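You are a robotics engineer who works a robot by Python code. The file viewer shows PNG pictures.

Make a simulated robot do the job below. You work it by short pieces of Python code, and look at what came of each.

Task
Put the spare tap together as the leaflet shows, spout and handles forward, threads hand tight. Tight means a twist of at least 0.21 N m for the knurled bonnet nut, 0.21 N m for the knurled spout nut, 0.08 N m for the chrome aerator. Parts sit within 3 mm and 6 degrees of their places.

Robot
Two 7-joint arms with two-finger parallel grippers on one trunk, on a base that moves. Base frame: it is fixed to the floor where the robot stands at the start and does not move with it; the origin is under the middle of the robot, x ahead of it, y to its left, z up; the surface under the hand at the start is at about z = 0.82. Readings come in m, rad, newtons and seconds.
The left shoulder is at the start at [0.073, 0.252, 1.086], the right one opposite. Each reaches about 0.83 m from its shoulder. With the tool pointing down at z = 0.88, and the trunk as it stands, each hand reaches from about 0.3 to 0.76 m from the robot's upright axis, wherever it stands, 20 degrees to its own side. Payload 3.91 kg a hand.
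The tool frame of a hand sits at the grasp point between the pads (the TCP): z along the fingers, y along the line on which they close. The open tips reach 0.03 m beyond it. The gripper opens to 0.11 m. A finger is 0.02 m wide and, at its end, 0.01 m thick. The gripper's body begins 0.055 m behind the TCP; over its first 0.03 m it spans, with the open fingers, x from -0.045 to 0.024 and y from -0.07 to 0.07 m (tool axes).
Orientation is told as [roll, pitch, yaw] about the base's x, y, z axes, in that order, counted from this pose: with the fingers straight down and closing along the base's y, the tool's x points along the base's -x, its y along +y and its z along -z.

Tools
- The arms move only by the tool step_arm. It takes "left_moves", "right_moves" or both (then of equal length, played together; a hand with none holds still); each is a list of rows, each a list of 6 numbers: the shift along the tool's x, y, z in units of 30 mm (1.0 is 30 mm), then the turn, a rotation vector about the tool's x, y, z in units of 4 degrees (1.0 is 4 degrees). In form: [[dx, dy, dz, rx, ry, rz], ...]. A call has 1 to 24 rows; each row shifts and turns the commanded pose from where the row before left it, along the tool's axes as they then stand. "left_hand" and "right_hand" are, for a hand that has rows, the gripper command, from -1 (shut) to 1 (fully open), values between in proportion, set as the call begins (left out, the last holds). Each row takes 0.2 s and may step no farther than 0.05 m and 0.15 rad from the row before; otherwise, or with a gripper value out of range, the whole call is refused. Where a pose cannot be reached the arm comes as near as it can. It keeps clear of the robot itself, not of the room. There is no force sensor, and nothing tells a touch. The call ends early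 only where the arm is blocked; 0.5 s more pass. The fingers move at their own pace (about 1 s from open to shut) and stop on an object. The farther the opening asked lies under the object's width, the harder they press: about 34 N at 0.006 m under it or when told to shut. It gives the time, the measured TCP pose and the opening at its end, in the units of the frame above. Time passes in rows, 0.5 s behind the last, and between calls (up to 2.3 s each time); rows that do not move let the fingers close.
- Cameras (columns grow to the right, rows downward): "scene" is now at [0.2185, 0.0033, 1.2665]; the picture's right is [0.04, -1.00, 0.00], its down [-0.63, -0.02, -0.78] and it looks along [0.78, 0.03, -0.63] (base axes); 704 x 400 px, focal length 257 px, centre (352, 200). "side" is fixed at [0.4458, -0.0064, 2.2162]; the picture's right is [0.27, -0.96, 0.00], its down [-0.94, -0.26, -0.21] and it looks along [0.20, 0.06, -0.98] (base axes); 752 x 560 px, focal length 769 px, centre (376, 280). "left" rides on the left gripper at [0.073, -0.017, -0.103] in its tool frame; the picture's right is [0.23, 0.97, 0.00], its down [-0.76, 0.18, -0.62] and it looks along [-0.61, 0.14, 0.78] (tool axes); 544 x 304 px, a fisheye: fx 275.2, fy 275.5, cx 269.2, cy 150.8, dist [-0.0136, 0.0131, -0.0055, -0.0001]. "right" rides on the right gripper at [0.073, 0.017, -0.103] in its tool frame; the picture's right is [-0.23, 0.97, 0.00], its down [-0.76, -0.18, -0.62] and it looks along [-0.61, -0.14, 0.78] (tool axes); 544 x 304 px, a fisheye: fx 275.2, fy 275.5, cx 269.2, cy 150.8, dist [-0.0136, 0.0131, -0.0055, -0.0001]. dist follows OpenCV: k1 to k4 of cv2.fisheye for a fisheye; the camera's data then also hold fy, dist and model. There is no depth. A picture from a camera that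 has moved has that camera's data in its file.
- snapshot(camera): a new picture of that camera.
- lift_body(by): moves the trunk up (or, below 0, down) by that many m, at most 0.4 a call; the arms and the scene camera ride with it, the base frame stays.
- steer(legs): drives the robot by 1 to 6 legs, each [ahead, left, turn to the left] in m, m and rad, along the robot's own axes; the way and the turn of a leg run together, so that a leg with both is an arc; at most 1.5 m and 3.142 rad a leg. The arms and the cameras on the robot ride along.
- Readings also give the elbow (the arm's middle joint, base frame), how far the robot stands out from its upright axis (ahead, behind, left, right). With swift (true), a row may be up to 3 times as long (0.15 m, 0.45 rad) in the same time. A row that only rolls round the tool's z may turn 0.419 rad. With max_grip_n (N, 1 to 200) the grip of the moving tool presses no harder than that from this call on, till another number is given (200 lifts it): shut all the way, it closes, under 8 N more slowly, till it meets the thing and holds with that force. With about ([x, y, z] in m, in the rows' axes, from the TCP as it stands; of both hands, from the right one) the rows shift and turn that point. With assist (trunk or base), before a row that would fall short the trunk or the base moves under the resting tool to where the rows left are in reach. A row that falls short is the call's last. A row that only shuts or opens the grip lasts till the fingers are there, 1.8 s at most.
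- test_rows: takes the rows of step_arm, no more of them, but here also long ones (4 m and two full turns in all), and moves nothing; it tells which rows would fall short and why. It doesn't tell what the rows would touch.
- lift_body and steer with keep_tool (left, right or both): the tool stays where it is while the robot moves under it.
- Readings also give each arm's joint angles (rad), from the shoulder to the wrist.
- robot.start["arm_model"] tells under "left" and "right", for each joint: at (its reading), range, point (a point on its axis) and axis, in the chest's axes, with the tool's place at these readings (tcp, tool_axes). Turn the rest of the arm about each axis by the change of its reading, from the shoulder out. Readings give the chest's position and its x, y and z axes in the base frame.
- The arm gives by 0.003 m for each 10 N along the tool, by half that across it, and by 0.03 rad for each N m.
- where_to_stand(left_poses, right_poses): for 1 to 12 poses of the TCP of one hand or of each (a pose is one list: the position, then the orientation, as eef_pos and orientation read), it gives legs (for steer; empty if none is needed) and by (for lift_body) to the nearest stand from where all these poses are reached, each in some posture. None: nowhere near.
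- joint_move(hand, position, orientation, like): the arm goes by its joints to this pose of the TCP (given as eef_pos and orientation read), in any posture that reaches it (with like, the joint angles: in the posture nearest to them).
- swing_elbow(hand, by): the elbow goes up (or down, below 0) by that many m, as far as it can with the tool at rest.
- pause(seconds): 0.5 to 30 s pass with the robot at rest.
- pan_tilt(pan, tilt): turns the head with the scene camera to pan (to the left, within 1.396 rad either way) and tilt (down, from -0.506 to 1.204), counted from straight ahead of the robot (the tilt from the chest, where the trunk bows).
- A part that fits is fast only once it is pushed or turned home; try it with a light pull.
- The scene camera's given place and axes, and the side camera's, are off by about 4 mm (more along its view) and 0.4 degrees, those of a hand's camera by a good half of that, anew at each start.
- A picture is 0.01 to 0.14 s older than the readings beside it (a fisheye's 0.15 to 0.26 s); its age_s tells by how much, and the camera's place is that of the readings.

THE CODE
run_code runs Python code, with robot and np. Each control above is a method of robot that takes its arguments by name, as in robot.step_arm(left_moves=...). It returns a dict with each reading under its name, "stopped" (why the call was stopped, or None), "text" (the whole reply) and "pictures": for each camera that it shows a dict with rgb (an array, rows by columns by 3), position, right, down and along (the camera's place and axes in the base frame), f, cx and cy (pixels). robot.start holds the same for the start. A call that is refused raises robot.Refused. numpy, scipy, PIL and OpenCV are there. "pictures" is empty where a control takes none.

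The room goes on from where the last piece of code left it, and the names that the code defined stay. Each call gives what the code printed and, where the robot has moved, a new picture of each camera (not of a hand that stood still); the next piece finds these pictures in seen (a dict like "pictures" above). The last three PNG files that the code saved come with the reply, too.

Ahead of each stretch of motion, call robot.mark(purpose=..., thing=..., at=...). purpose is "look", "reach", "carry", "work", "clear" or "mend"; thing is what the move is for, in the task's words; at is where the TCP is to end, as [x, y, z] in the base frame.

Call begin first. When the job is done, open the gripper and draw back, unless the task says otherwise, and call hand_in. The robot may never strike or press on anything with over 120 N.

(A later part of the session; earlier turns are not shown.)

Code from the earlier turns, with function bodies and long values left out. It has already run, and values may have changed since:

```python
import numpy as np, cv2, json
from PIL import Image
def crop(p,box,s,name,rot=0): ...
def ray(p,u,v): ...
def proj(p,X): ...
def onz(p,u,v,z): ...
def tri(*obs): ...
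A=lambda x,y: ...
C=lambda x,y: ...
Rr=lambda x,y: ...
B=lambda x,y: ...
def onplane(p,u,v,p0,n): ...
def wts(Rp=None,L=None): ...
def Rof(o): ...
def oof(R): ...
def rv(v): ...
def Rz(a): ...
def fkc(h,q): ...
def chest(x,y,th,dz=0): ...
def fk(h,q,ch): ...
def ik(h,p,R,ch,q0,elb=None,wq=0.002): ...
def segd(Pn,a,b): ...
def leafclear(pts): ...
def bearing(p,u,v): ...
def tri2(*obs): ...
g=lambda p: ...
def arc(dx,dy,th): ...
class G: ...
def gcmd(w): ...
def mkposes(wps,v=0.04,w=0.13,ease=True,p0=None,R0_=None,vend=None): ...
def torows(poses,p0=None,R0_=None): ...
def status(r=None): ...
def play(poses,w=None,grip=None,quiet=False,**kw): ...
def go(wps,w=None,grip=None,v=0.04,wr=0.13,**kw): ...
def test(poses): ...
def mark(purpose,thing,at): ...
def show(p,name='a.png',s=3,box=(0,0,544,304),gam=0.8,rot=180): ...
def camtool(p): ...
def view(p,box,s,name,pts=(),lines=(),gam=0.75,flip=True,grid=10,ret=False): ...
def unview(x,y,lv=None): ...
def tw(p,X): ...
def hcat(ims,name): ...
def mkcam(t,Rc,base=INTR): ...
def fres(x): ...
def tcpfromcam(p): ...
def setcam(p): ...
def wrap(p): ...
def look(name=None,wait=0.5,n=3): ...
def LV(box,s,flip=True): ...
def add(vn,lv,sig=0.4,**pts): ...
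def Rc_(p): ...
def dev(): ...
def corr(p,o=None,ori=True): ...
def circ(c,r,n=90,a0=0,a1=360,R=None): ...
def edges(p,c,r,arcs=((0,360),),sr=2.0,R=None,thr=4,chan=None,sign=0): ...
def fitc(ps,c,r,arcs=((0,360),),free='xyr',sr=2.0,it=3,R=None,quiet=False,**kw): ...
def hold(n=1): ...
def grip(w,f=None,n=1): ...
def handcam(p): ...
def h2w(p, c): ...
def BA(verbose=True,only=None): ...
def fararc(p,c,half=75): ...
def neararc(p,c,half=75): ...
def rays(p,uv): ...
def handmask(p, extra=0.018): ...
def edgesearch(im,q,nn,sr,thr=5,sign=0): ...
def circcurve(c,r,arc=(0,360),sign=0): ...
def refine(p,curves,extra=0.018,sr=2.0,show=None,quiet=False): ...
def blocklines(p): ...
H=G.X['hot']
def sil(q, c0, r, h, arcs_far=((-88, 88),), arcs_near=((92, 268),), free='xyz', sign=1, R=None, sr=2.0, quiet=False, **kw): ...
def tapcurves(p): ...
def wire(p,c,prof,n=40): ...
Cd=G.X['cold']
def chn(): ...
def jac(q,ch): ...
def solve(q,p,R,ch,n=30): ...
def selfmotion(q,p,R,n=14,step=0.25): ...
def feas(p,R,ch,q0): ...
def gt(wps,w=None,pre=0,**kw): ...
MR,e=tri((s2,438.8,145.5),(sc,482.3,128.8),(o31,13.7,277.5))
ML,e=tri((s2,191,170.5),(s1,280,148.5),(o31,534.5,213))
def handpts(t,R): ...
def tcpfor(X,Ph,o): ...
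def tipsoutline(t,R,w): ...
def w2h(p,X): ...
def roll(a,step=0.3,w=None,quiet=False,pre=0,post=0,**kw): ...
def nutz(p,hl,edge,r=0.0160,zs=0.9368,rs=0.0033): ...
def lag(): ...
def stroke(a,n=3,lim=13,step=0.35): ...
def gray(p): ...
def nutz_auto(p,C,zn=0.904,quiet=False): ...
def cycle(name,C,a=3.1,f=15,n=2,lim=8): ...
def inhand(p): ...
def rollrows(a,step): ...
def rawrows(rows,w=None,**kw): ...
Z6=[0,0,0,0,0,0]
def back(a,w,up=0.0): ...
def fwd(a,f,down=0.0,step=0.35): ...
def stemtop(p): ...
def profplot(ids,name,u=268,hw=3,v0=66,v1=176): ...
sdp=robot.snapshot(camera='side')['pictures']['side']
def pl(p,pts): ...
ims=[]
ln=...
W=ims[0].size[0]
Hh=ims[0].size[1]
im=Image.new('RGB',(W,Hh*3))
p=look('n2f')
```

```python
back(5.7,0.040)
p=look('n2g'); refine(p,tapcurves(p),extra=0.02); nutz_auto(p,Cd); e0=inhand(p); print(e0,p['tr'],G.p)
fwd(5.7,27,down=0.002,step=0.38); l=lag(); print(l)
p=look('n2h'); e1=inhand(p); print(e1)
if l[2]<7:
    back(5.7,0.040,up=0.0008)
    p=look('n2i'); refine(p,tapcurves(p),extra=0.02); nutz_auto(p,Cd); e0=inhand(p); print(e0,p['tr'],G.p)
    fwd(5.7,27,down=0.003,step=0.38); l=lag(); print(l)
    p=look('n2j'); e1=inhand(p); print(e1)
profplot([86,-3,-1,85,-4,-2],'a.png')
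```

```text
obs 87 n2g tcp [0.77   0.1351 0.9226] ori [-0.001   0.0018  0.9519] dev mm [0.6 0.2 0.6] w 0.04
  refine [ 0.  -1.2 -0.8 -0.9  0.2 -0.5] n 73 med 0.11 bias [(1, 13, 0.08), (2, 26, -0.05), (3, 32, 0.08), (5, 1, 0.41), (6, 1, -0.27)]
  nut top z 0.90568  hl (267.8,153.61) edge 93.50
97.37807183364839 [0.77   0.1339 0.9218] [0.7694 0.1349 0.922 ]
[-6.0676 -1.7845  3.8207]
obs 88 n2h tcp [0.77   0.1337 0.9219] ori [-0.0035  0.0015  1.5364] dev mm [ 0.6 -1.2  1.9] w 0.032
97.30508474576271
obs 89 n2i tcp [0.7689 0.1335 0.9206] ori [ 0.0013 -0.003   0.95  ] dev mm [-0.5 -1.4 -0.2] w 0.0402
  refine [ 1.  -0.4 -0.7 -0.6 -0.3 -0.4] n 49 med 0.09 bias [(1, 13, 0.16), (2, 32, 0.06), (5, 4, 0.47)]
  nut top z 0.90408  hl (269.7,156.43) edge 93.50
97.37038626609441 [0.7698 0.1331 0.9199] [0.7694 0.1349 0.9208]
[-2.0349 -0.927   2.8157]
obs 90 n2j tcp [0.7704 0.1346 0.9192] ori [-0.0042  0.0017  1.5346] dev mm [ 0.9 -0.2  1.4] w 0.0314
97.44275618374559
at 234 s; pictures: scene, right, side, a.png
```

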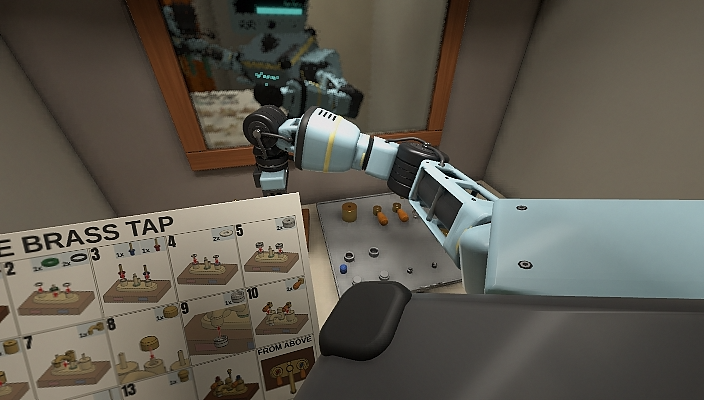

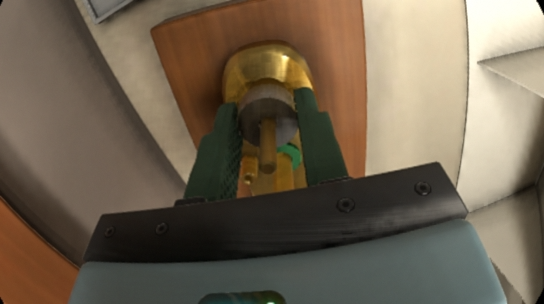

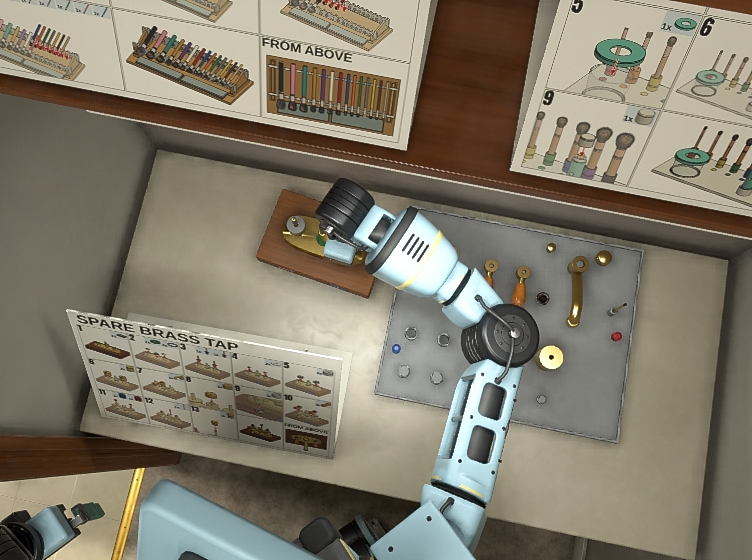

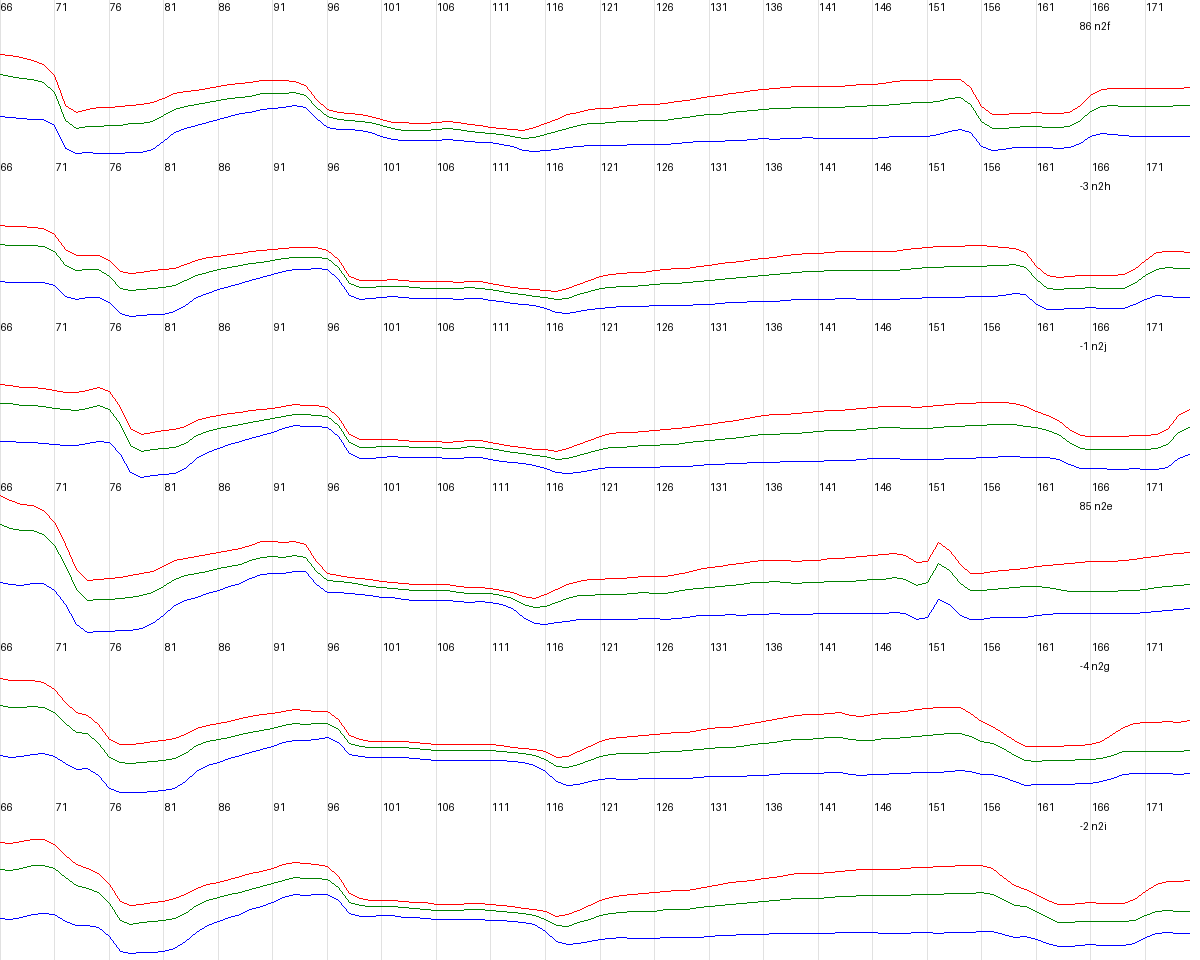

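```python
back(5.7,0.040,up=0.002)
p=look('n2k'); refine(p,tapcurves(p),extra=0.02); e0=inhand(p); print(e0,p['tr'],G.p)
fwd(1.9,27,down=0.004,step=0.36); l=lag(); print(l,G.r['right_width'])
p=look('n2l'); e1=inhand(p); print(e1)
for k in range(2):
    if l[2]>7 and e1-e0>0.8: break
    roll(0.6,0.3,quiet=True); l=lag(); print(l,G.r['right_width'])
    p=look('n2m%d'%k); e1=inhand(p); print(e1)
profplot(list(range(91,len(G.obs))),'a.png')
```

```text
obs 91 n2k tcp [0.7688 0.1333 0.9214] ori [ 0.0005 -0.001   0.9489] dev mm [-0.6 -1.5  1.6] w 0.0402
  refine [ 0.5  0.  -1.2 -0.2  0.2 -0.3] n 50 med 0.12 bias [(1, 13, 0.21), (2, 32, 0.07), (5, 5, -0.09)]
97.2838078291815 [0.7693 0.1333 0.9201] [0.7694 0.1349 0.9198]
[-2.2071 -0.3588  7.999 ] 0.0317
obs 92 n2l tcp [0.7697 0.1344 0.9197] ori [-0.0004 -0.0028 -0.9462] dev mm [ 0.3 -0.5  3.9] w 0.0317
97.12262262262263
[ 3.065  -1.8991 24.997 ] 0.0317
obs 93 n2m0 tcp [0.77   0.1344 0.9188] ori [ 0.0017  0.0046 -1.5388] dev mm [ 0.6 -0.5  3. ] w 0.0317
97.1510736196319
[ 6.6673 -0.7401 10.009 ] 0.0321
obs 94 n2m1 tcp [0.7701 0.1334 0.9191] ori [-0.0014  0.005  -2.1444] dev mm [ 0.7 -1.5  3.3] w 0.0321
96.15450121654501
at 244 s; pictures: scene, right, side, a.png
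```

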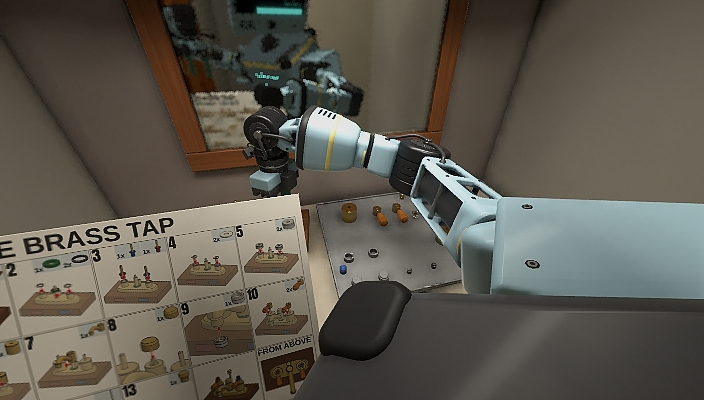

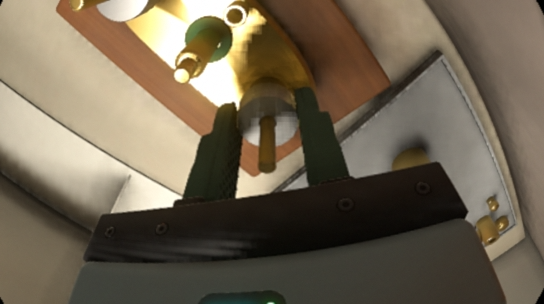

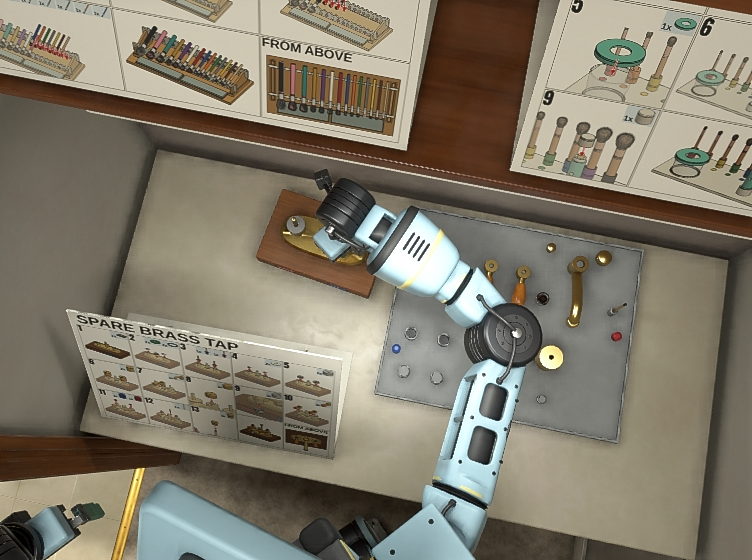

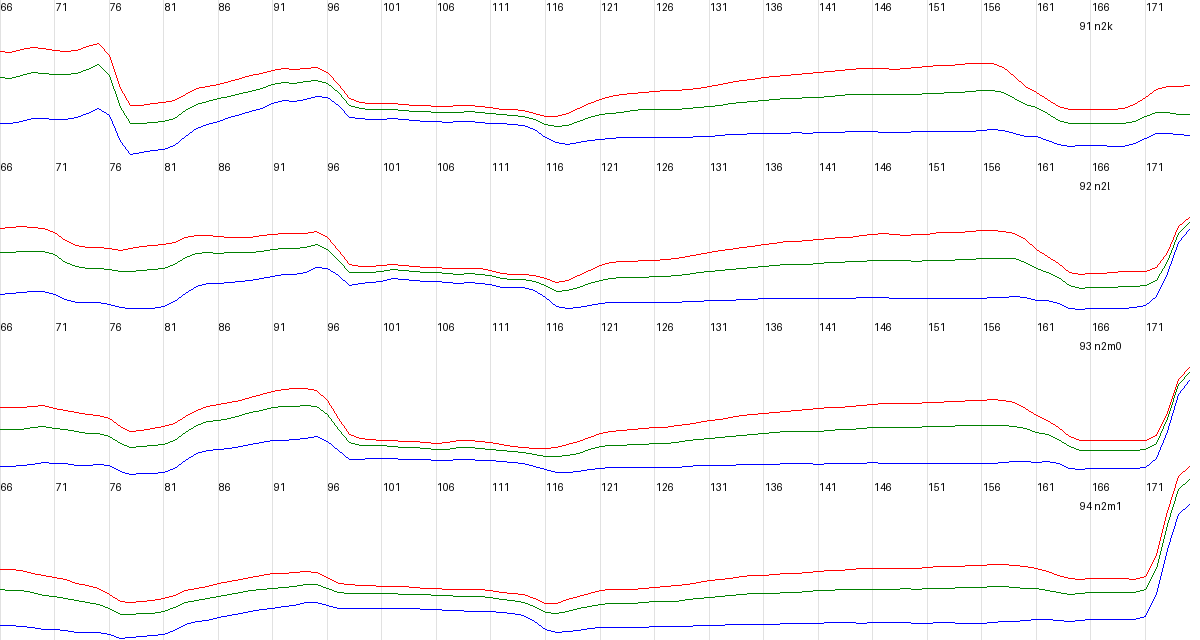

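```python
mark('clear','bonnet nut',[G.p[0],G.p[1],0.975])
rawrows([Z6],w=0.056)
c1=np.array(G.X['cov1'])
mark('reach','brass cover',[c1[0],c1[1],0.881])
p0=G.p.copy()
YC=-0.6
r=gt([(p0+[0,0,0.055],[0,0,-2.05]),(np.array([0.773,0.10,0.99]),[0,0,-1.7]),(np.array([0.797,0.0,0.965]),[0,0,-1.05]),(np.array([c1[0],c1[1],0.915]),[0,0,YC])],wr=0.14)
p=look('c1a')
res2=sil(p,np.array([0.8056,-0.0396,0.8654]),0.021,0.0394,free='xyr')
view(p,(170,20,370,190),5,'a.png',lines=wire(p,np.array([res2[0],res2[1],0]),[(0.8654,0.0045),(0.8654,res2[3]),(0.826,res2[3])]))
```

```text
t 247.9 pos [ 0.8059 -0.0404  0.9153] ori [0.005, 0.001, -0.595] w 0.056 | err mm [ 0.3 -0.8  0.3] mrad [ 5. -2.  5.] 
   q [1.735, 1.492, -1.124, 1.58, -1.599, 1.648, -1.553] elb [0.614, -0.28, 1.0813] chest [0.1086, 0.0172, 1.0989] 
obs 95 c1a tcp [ 0.8056 -0.0395  0.9148] ori [ 0.0033 -0.0004 -0.5967] dev mm [-0.   0.1 -0.2] w 0.056
  sil [ 0.8048 -0.0388  0.8654] dia 41.43 h 39.40 n 59 med 0.12
at 248 s; pictures: scene, right, side, a.png
```

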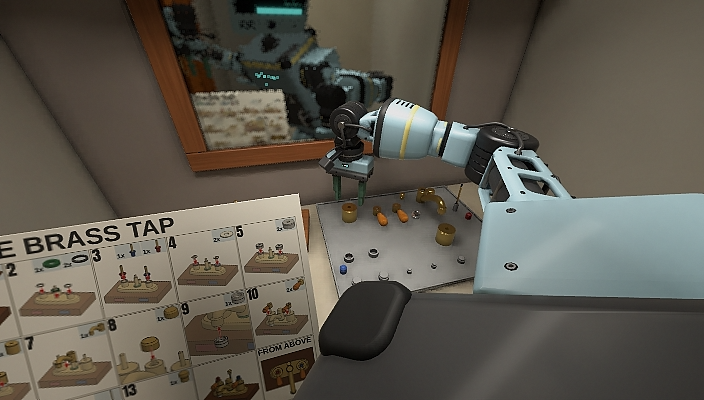

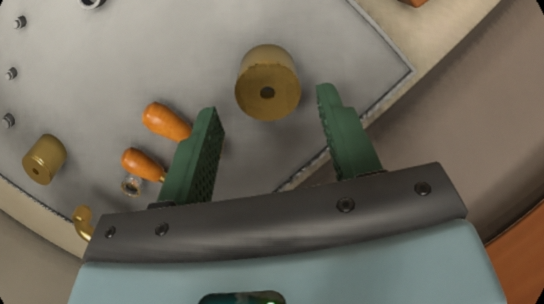

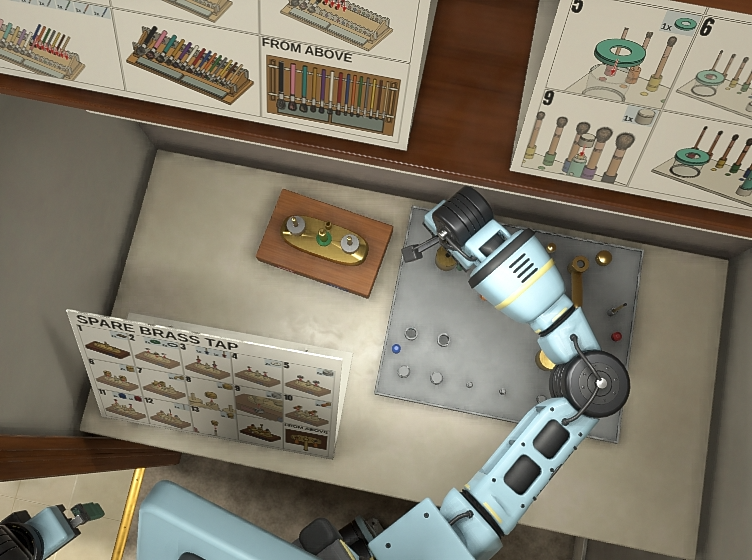

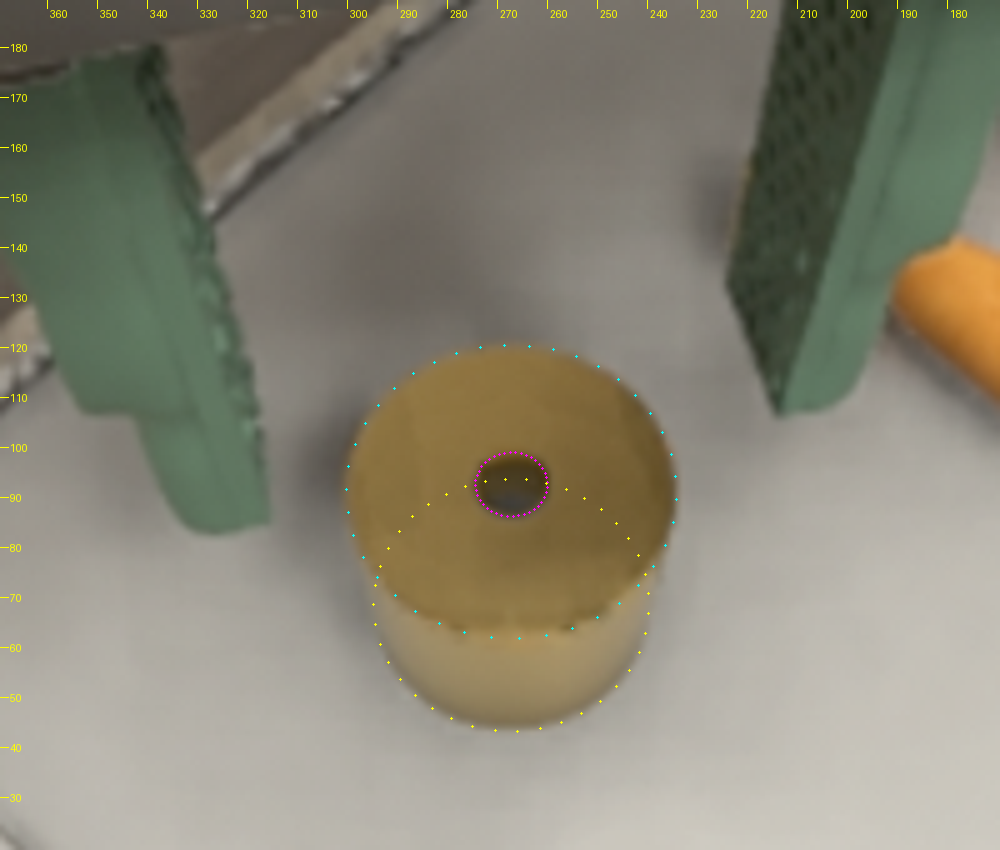

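```python
p=G.obs[-1]
d=np.array([0.8047,-0.0388,0.879])-p['t']
r=go([(G.p+d,None)],v=0.02)
grip(0,18)
p=look('c1b')
hc=handcam(p)
zz=0.8654-p['t'][2]; print(zz)
c_,r_=fitc([hc],np.array([0.0,0,zz]),0.0046,free='xyr',sr=3)
o_=sil(hc,np.array([c_[0],c_[1],zz]),0.0207,0.0394,arcs_far=((-60,60),),arcs_near=((120,240),),free='xyz')
view(p,(210,50,330,170),7,'a.png',lines=wire(hc,np.array([c_[0],c_[1],0]),[(zz,r_),(zz,0.0207),(zz-0.0394,0.0207)]))
```

```text
t 249.7 pos [ 0.8059 -0.0384  0.8805] ori [0.003, -0.002, -0.596] w 0.056 | err mm [1.2 0.5 1.3] mrad [ 1. -3.  4.] 
   q [1.669, 1.491, -1.157, 1.576, -1.606, 1.548, -1.552] elb [0.6117, -0.2806, 1.0765] chest [0.1086, 0.0172, 1.0989] 
t 250.6 pos [ 0.8058 -0.0385  0.8805] ori [0.001, -0.002, -0.596] w 0.0415 | err mm [1.1 0.4 1.3] mrad [-0. -2.  4.] 
   q [1.669, 1.491, -1.157, 1.576, -1.606, 1.548, -1.552] elb [0.6117, -0.2806, 1.0765] chest [0.1086, 0.0172, 1.0989] 
obs 96 c1b tcp [ 0.8061 -0.0381  0.8787] ori [ 0.0025 -0.001  -0.596 ] dev mm [ 1.4  0.8 -0.5] w 0.0415
-0.0133329446298045
  circle [-0.001   0.0001 -0.0133] dia 8.81 n 90 med 0.13
  sil [-0.0005 -0.0002 -0.0142] dia 41.40 h 39.40 n 33 med 0.07
at 251 s; pictures: scene, right, side, a.png
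```

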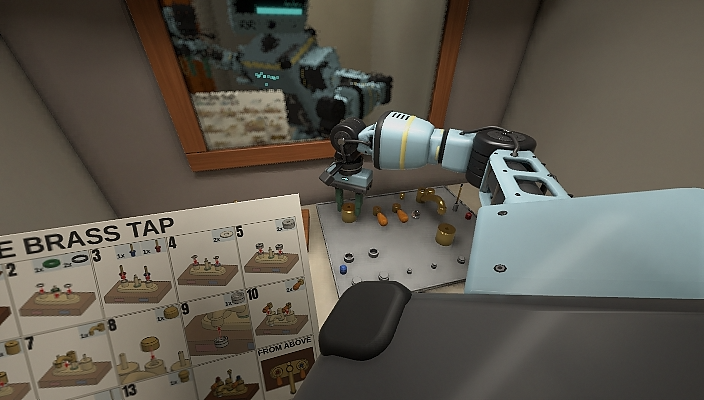

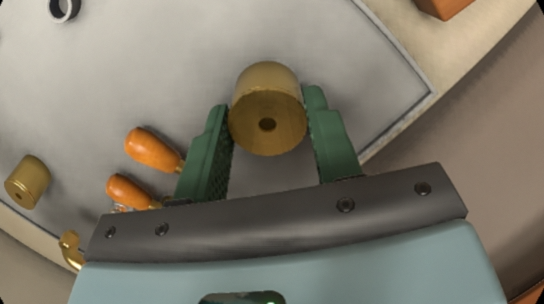

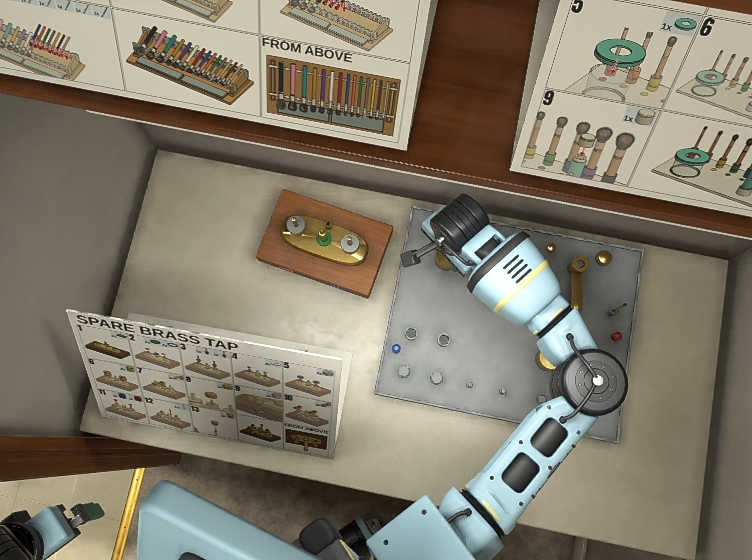

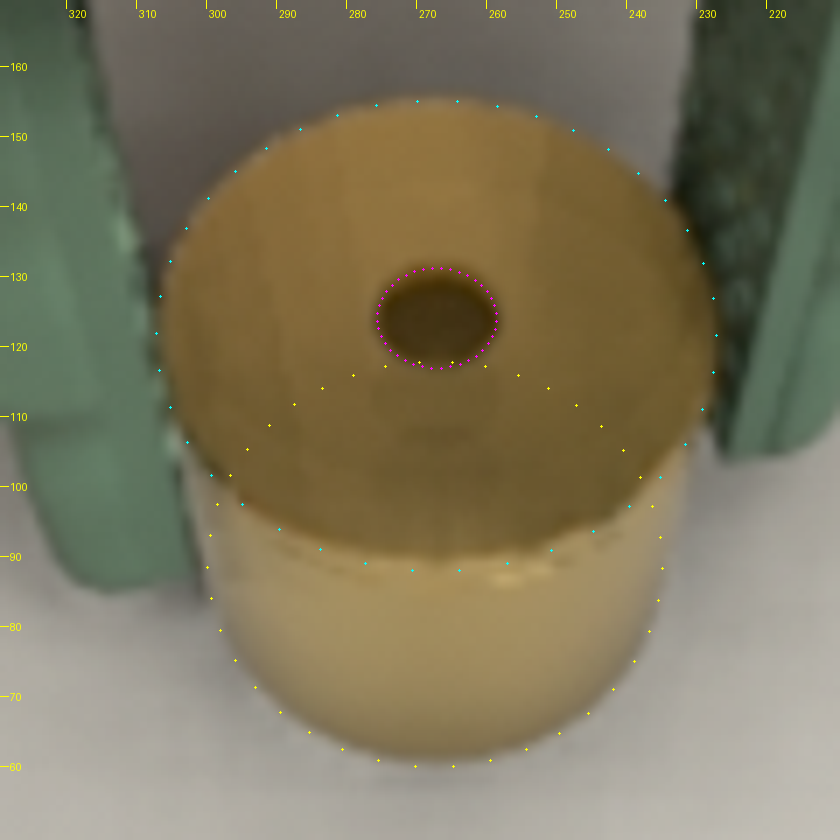

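```python
cc=np.array([-0.0006,0.0,-0.0138])
p0=G.p.copy()
tg=tcpfor(np.array([H[0],H[1],0.9375+0.006]),cc,[0,0,YC]); print(tg)
mark('carry','brass cover',[tg[0],tg[1],0.923])
cm=tg+[-0.001,0.0012,0]
wps=[(p0+[0,0,0.05],None),(np.array([0.795,0.03,0.99]),None),(np.array([0.783,0.12,1.008]),None),(np.array([cm[0],cm[1]-0.012,1.006]),None),(np.array([cm[0],cm[1],0.992]),None),(np.array([cm[0],cm[1],0.9575]),None)]
r=gt(wps)
p=look('c1c')
G.tap.update(hotbase=False,coldbase=True)
refine(p,tapcurves(p),extra=0.03)
print(p['t'],p['tr'])
view(p,(190,50,350,190),6,'a.png',lines=wire(p,np.array([H[0],H[1],0]),[(0.9375,0.0037),(0.8697,0.0125)]))
```

```text
[0.7782 0.2355 0.9573]
t 253.9 pos [0.7765 0.2364 0.9597] ori [0.001, -0.002, -0.596] w 0.0415 | err mm [-0.7 -0.3  2.2] mrad [-0. -2.  4.] 
   q [2.063, 0.731, -1.29, 1.04, -1.728, 1.775, -1.342] elb [0.6412, -0.0354, 1.0905] chest [0.1081, 0.019, 1.1027] 
obs 97 c1c tcp [0.7772 0.2371 0.9597] ori [ 0.0027 -0.0024 -0.5951] dev mm [-0.   0.4  2.2] w 0.0415
  refine [ 0.5  0.3 -1.3  1.1 -0.1 -0.1] n 64 med 0.16 bias [(0, 10, 0.49), (1, 20, 0.04), (2, 30, 0.11), (3, 3, 0.22), (4, 1, -0.18)]
[0.7772 0.2371 0.9597] [0.7776 0.2374 0.9584]
at 254 s; pictures: scene, right, side, a.png
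```

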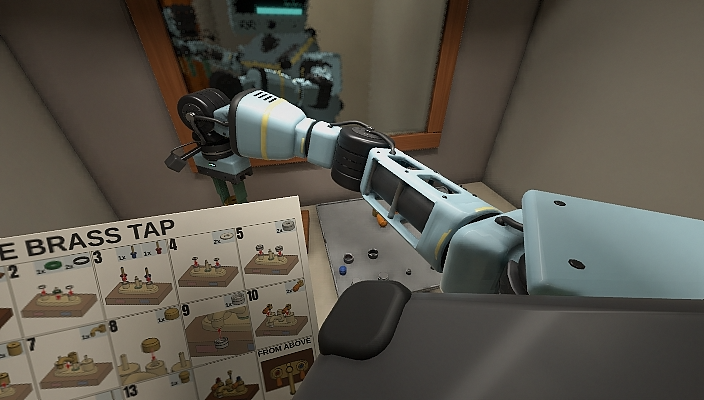

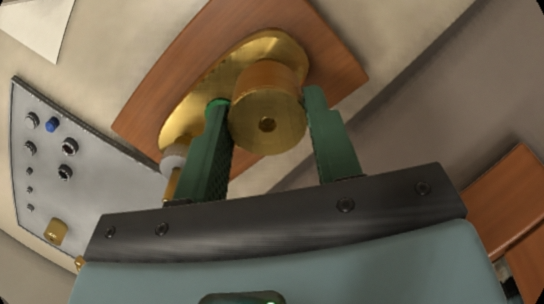

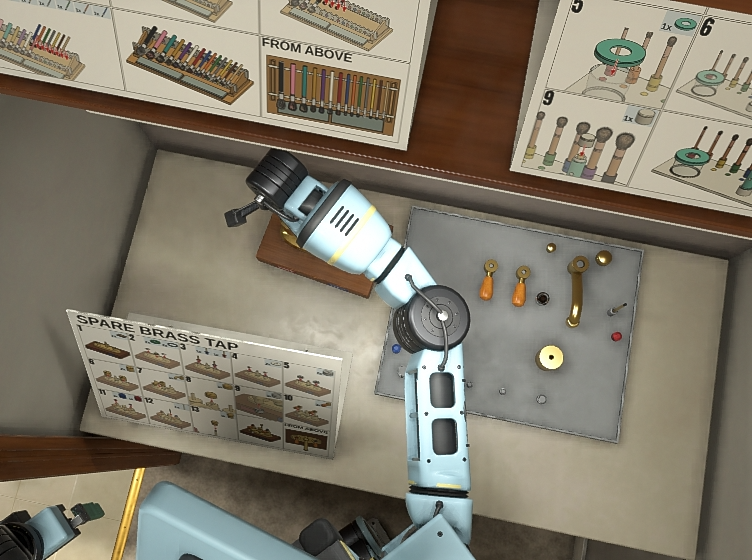

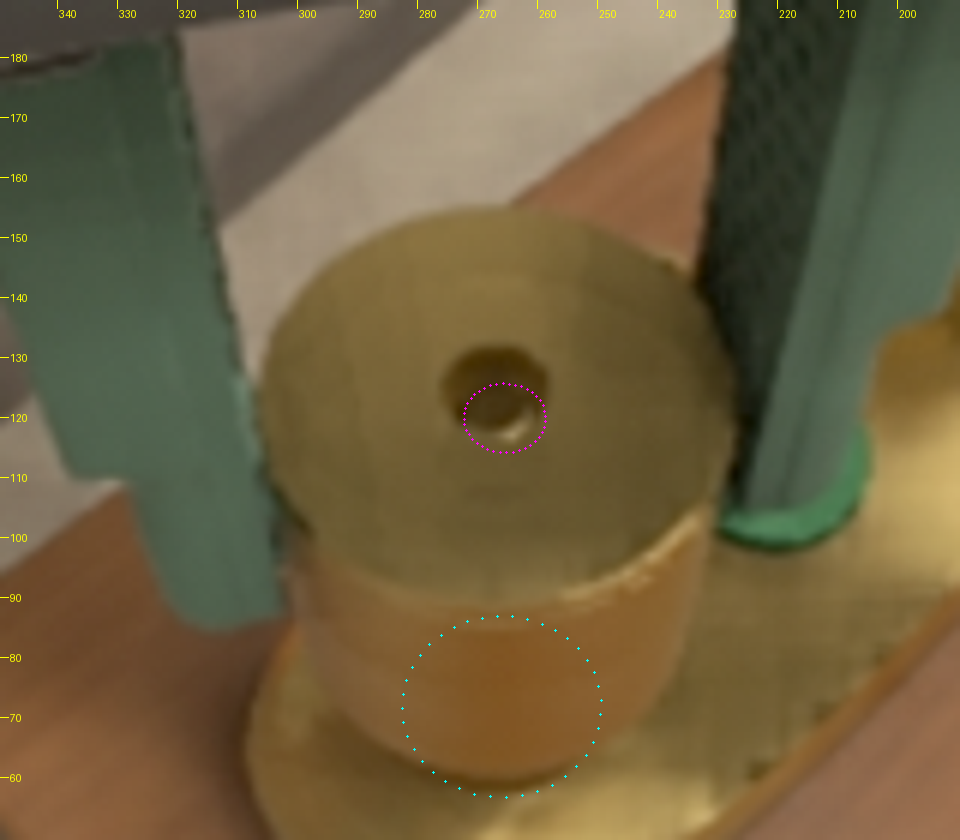

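```python
p0=G.p.copy()
r=go([(p0+[0.001,-0.002,-0.001],None),(p0+[0.001,-0.002,-0.0105],None)],v=0.005)
p=look('c1d')
refine(p,tapcurves(p),extra=0.03)
print(p['tr'],G.p)
view(p,(190,50,350,190),6,'a.png')
if p['tr'][2]-G.p[2]<0.0025:
    p0=G.p.copy()
    r=go([(p0+[0,0,-0.018],None),(p0+[0,0,-0.0265],None)],v=0.008)
    p=look('c1e'); refine(p,tapcurves(p),extra=0.03); print(p['tr'],G.p)
    view(p,(190,50,350,190),6,'b.png')
```

```text
t 255.5 pos [0.7785 0.2353 0.9482] ori [0.003, -0.002, -0.596] w 0.0415 | err mm [0.3 0.6 1.2] mrad [ 1. -3.  4.] 
   q [2.042, 0.744, -1.292, 1.054, -1.73, 1.756, -1.34] elb [0.6399, -0.0393, 1.0865] chest [0.1082, 0.0188, 1.1027] 
obs 98 c1d tcp [0.7782 0.2354 0.9478] ori [ 0.0028 -0.0007 -0.5977] dev mm [-0.   0.7  0.8] w 0.0415
  refine [ 0.6  0.4 -0.3 -0.2  0.2  0.7] n 88 med 0.12 bias [(0, 22, -0.1), (1, 12, 0.6), (2, 20, -0.08), (3, 30, 0.09), (4, 4, -0.02)]
[0.7788 0.2358 0.9475] [0.7782 0.2347 0.947 ]
t 257.4 pos [0.778  0.2335 0.923 ] ori [0.006, 0.002, -0.595] w 0.0415 | err mm [-0.2 -1.2  2.5] mrad [ 6. -2.  5.] 
   q [1.998, 0.752, -1.295, 1.07, -1.737, 1.71, -1.337] elb [0.6385, -0.0396, 1.0739] chest [0.1081, 0.0191, 1.1027] 
obs 99 c1e tcp [0.7793 0.2357 0.9229] ori [ 0.0057 -0.0003 -0.5961] dev mm [1.1 1.  2.4] w 0.0415
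  refine [-0.6 -0.6 -0.9 -0.7  1.5 -0.1] n 86 med 0.17 bias [(0, 18, 0.03), (1, 15, 0.32), (2, 20, -0.1), (3, 31, 0.03), (4, 2, -0.1)]
[0.7787 0.2351 0.922 ] [0.7782 0.2347 0.9205]
at 258 s; pictures: scene, right, side, a.png, b.png
```

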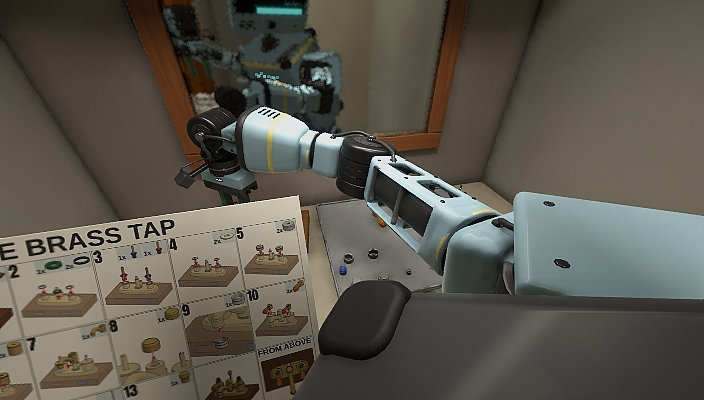

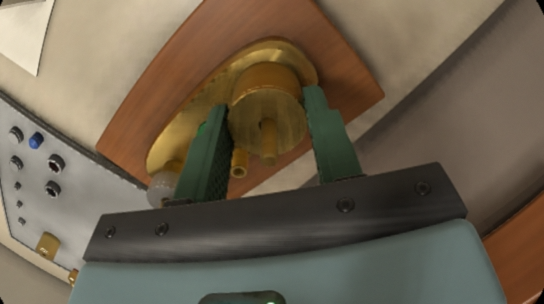

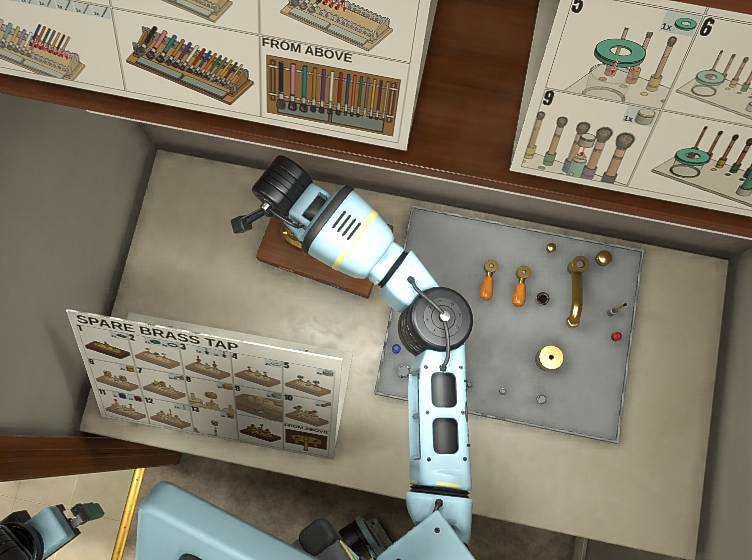

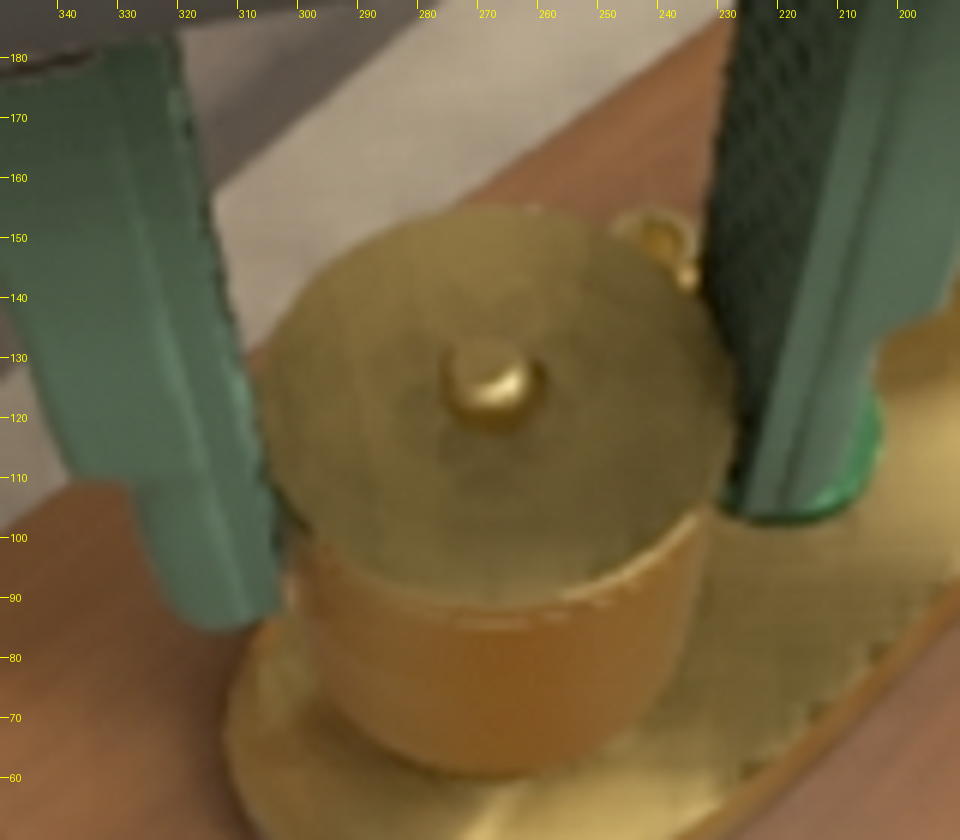

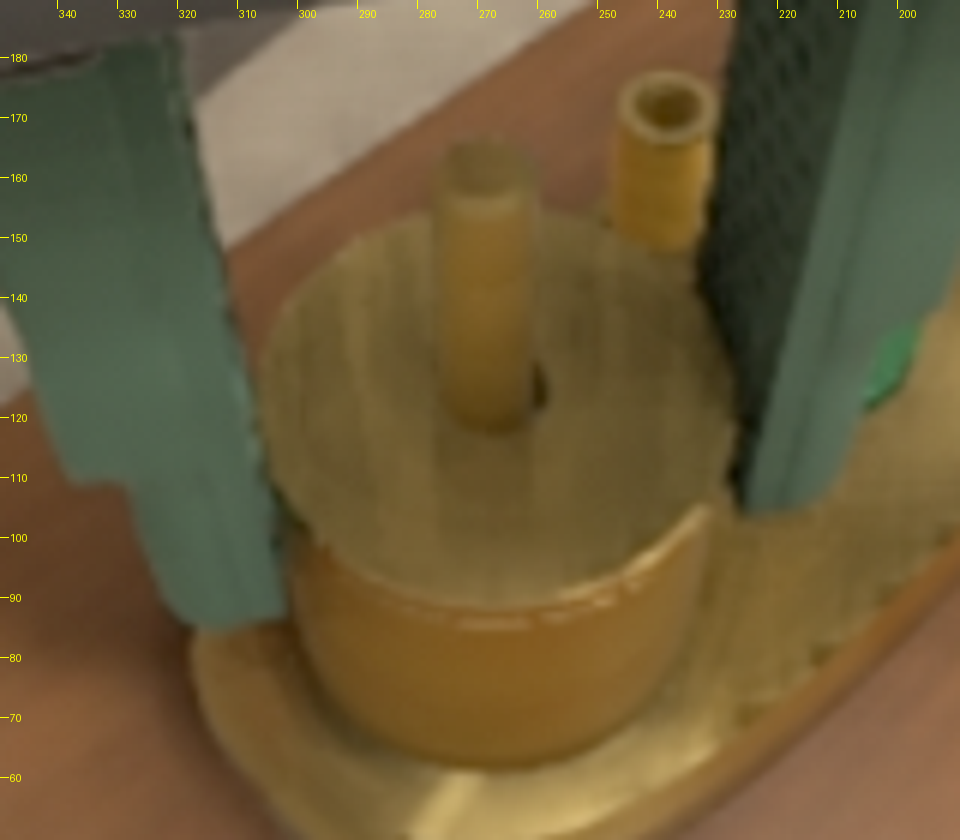

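```python
r=go([(G.p+[0,0.0005,-0.003],None)],v=0.008)
p=look('c1f'); refine(p,tapcurves(p),extra=0.03); print(p['tr'],G.p)
profplot([-2,-1],'a.png',v0=50)
```

```text
t 258.2 pos [0.778  0.2334 0.923 ] ori [0.005, 0.001, -0.596] w 0.0415 | err mm [-0.2 -1.8  5.5] mrad [ 5. -2.  4.] 
   q [1.997, 0.752, -1.295, 1.068, -1.737, 1.709, -1.337] elb [0.6385, -0.0396, 1.0739] chest [0.1078, 0.0189, 1.1028] 
obs 100 c1f tcp [0.7793 0.2357 0.9229] ori [ 0.006  -0.0011 -0.5963] dev mm [1.1 0.5 5.4] w 0.0415
  refine [-0.6 -0.6 -0.9 -0.7  1.5 -0.1] n 89 med 0.14 bias [(0, 20, 0.09), (1, 15, 0.3), (2, 20, -0.07), (3, 31, 0.04), (4, 3, -0.36)]
[0.7787 0.2351 0.922 ] [0.7782 0.2352 0.9175]
at 259 s; pictures: scene, side, a.png
```

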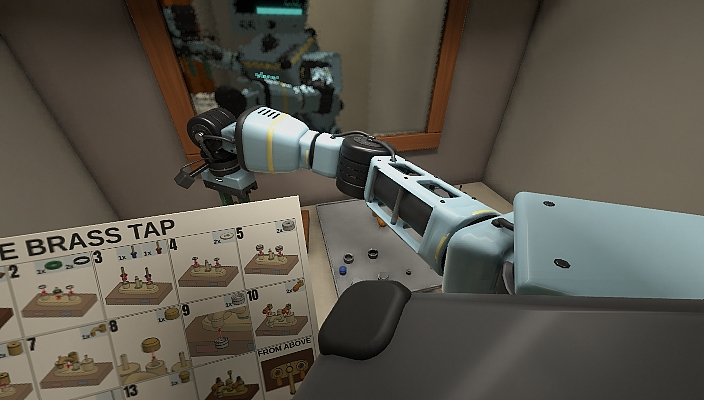

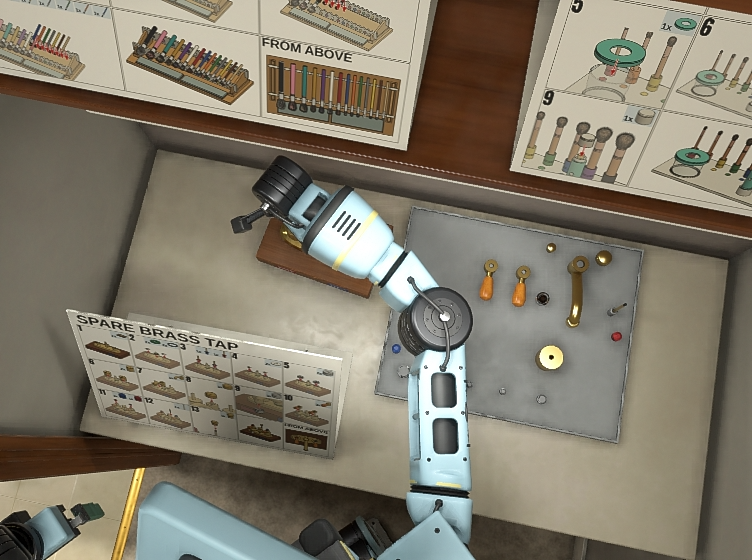

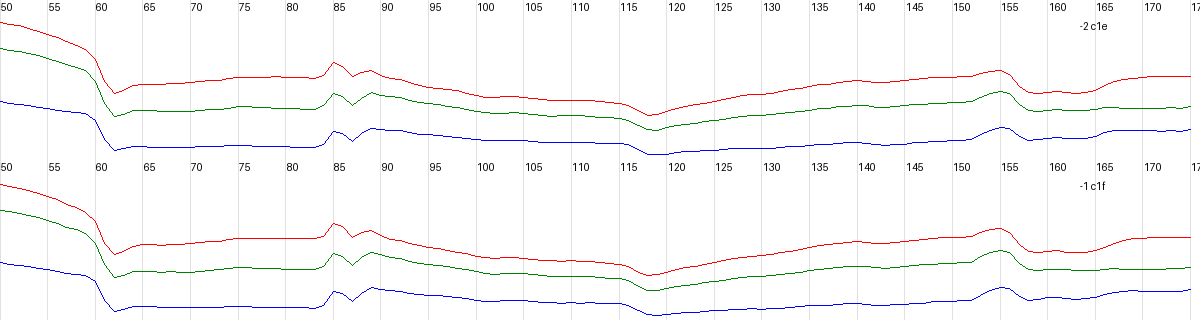

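```python
mark('clear','brass cover',[G.p[0],G.p[1],0.975])
rawrows([Z6],w=0.056)
c2=np.array(G.X['cov2'])
mark('reach','brass cover',[c2[0],c2[1],0.879])
p0=G.p.copy()
r=gt([(p0+[0,0,0.045],None),(np.array([0.772,0.212,0.987]),None),(np.array([0.72,-0.03,0.98]),None),(np.array([0.68,-0.235,0.945]),None),(np.array([c2[0],c2[1],0.915]),[0,0,YC])],v=0.045)
p=look('c2a')
res2=sil(p,np.array([c2[0],c2[1],0.8654]),0.0207,0.0394,free='xy')
view(p,(170,20,370,190),5,'a.png',lines=wire(p,np.array([res2[0],res2[1],0]),[(0.8654,0.0045),(0.8654,res2[3]),(0.826,res2[3])]))
```

```text
t 262.7 pos [ 0.6765 -0.2628  0.9163] ori [0.0, 0.0, -0.594] w 0.0564 | err mm [ 2.4 -2.9  1.3] mrad [0. 0. 6.] 
   q [2.025, 2.26, -1.477, 2.049, -1.51, 1.574, -1.84] elb [0.4234, -0.4376, 1.1053] chest [0.1091, 0.0182, 1.0958] 
obs 101 c2a tcp [ 0.6763 -0.2629  0.9159] ori [-0.0001  0.0012 -0.5961] dev mm [ 2.1 -3.   0.9] w 0.0564
  sil [ 0.6741 -0.2608  0.8654] dia 41.40 h 39.40 n 82 med 0.14
at 263 s; pictures: scene, right, side, a.png
```

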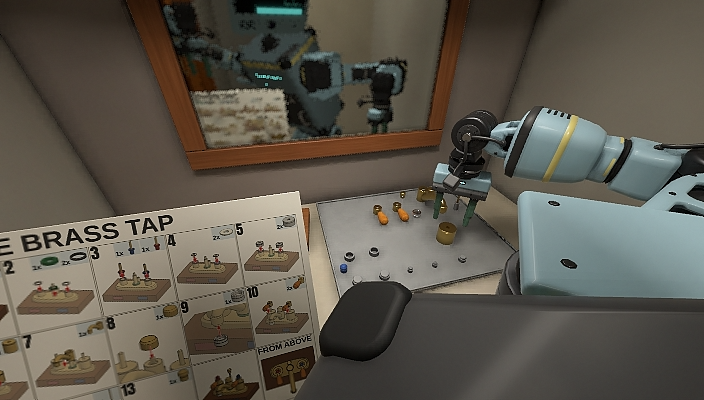

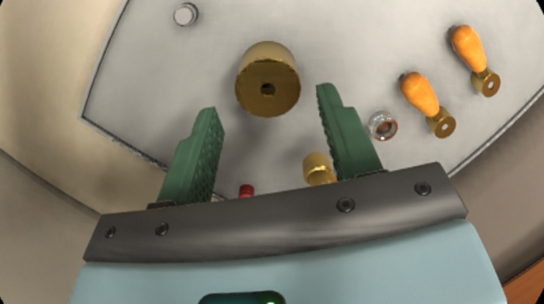

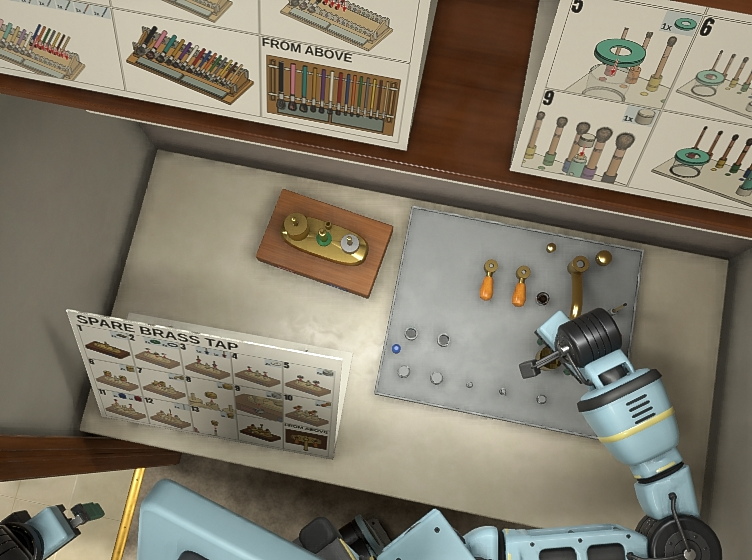

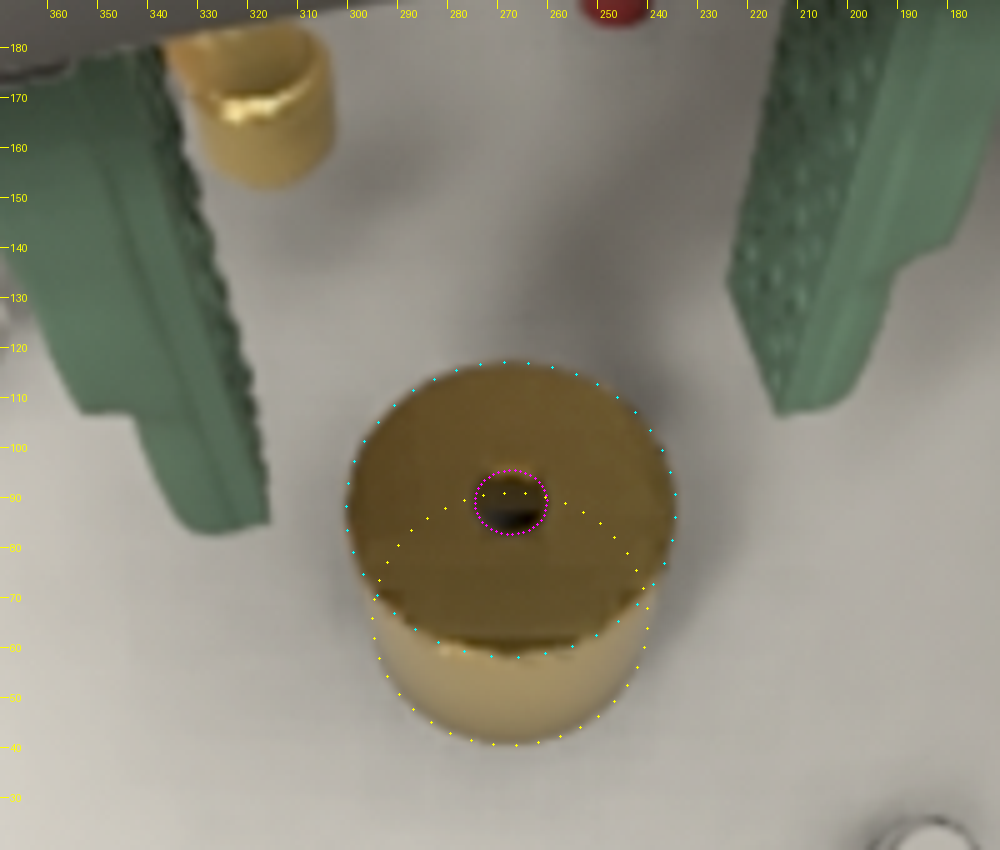

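```python
r=go([(np.array([0.6735,-0.2598,0.8785]),None)],v=0.02)
grip(0,18)
p=look('c2b')
hc=handcam(p)
zz=0.8654-p['t'][2]; print(zz)
c_,r_=fitc([hc],np.array([0.0,0,zz]),0.0044,free='xy',sr=3)
o_=sil(hc,np.array([c_[0],c_[1],zz]),0.0207,0.0394,arcs_far=((-60,60),),arcs_near=((120,240),),free='xyz')
view(p,(210,50,330,170),7,'a.png',lines=wire(hc,np.array([c_[0],c_[1],0]),[(zz,r_),(zz,0.0207),(zz-0.0394,0.0207)]))
```

```text
t 264.4 pos [ 0.6752 -0.2626  0.8792] ori [-0.001, 0.0, -0.594] w 0.0564 | err mm [ 1.7 -2.8  0.7] mrad [-1.  1.  6.] 
   q [2.012, 2.257, -1.587, 2.058, -1.56, 1.464, -1.831] elb [0.4256, -0.4373, 1.1005] chest [0.1091, 0.0182, 1.0958] 
t 265.6 pos [ 0.6751 -0.2627  0.8791] ori [-0.001, 0.0, -0.594] w 0.0417 | err mm [ 1.6 -2.9  0.6] mrad [-1.  1.  6.] 
   q [2.032, 2.257, -1.593, 2.058, -1.567, 1.477, -1.831] elb [0.4223, -0.4396, 1.0965] chest [0.1091, 0.0183, 1.0956] 
obs 102 c2b tcp [ 0.6757 -0.2621  0.8788] ori [-0.0009 -0.0003 -0.5957] dev mm [ 2.2 -2.3  0.3] w 0.0417
-0.013434570368456855
  circle [-0.0017  0.0001 -0.0134] dia 8.80 n 82 med 0.20
  sil [-0.0011 -0.0001 -0.0131] dia 41.40 h 39.40 n 56 med 0.11
at 266 s; pictures: scene, right, side, a.png
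```

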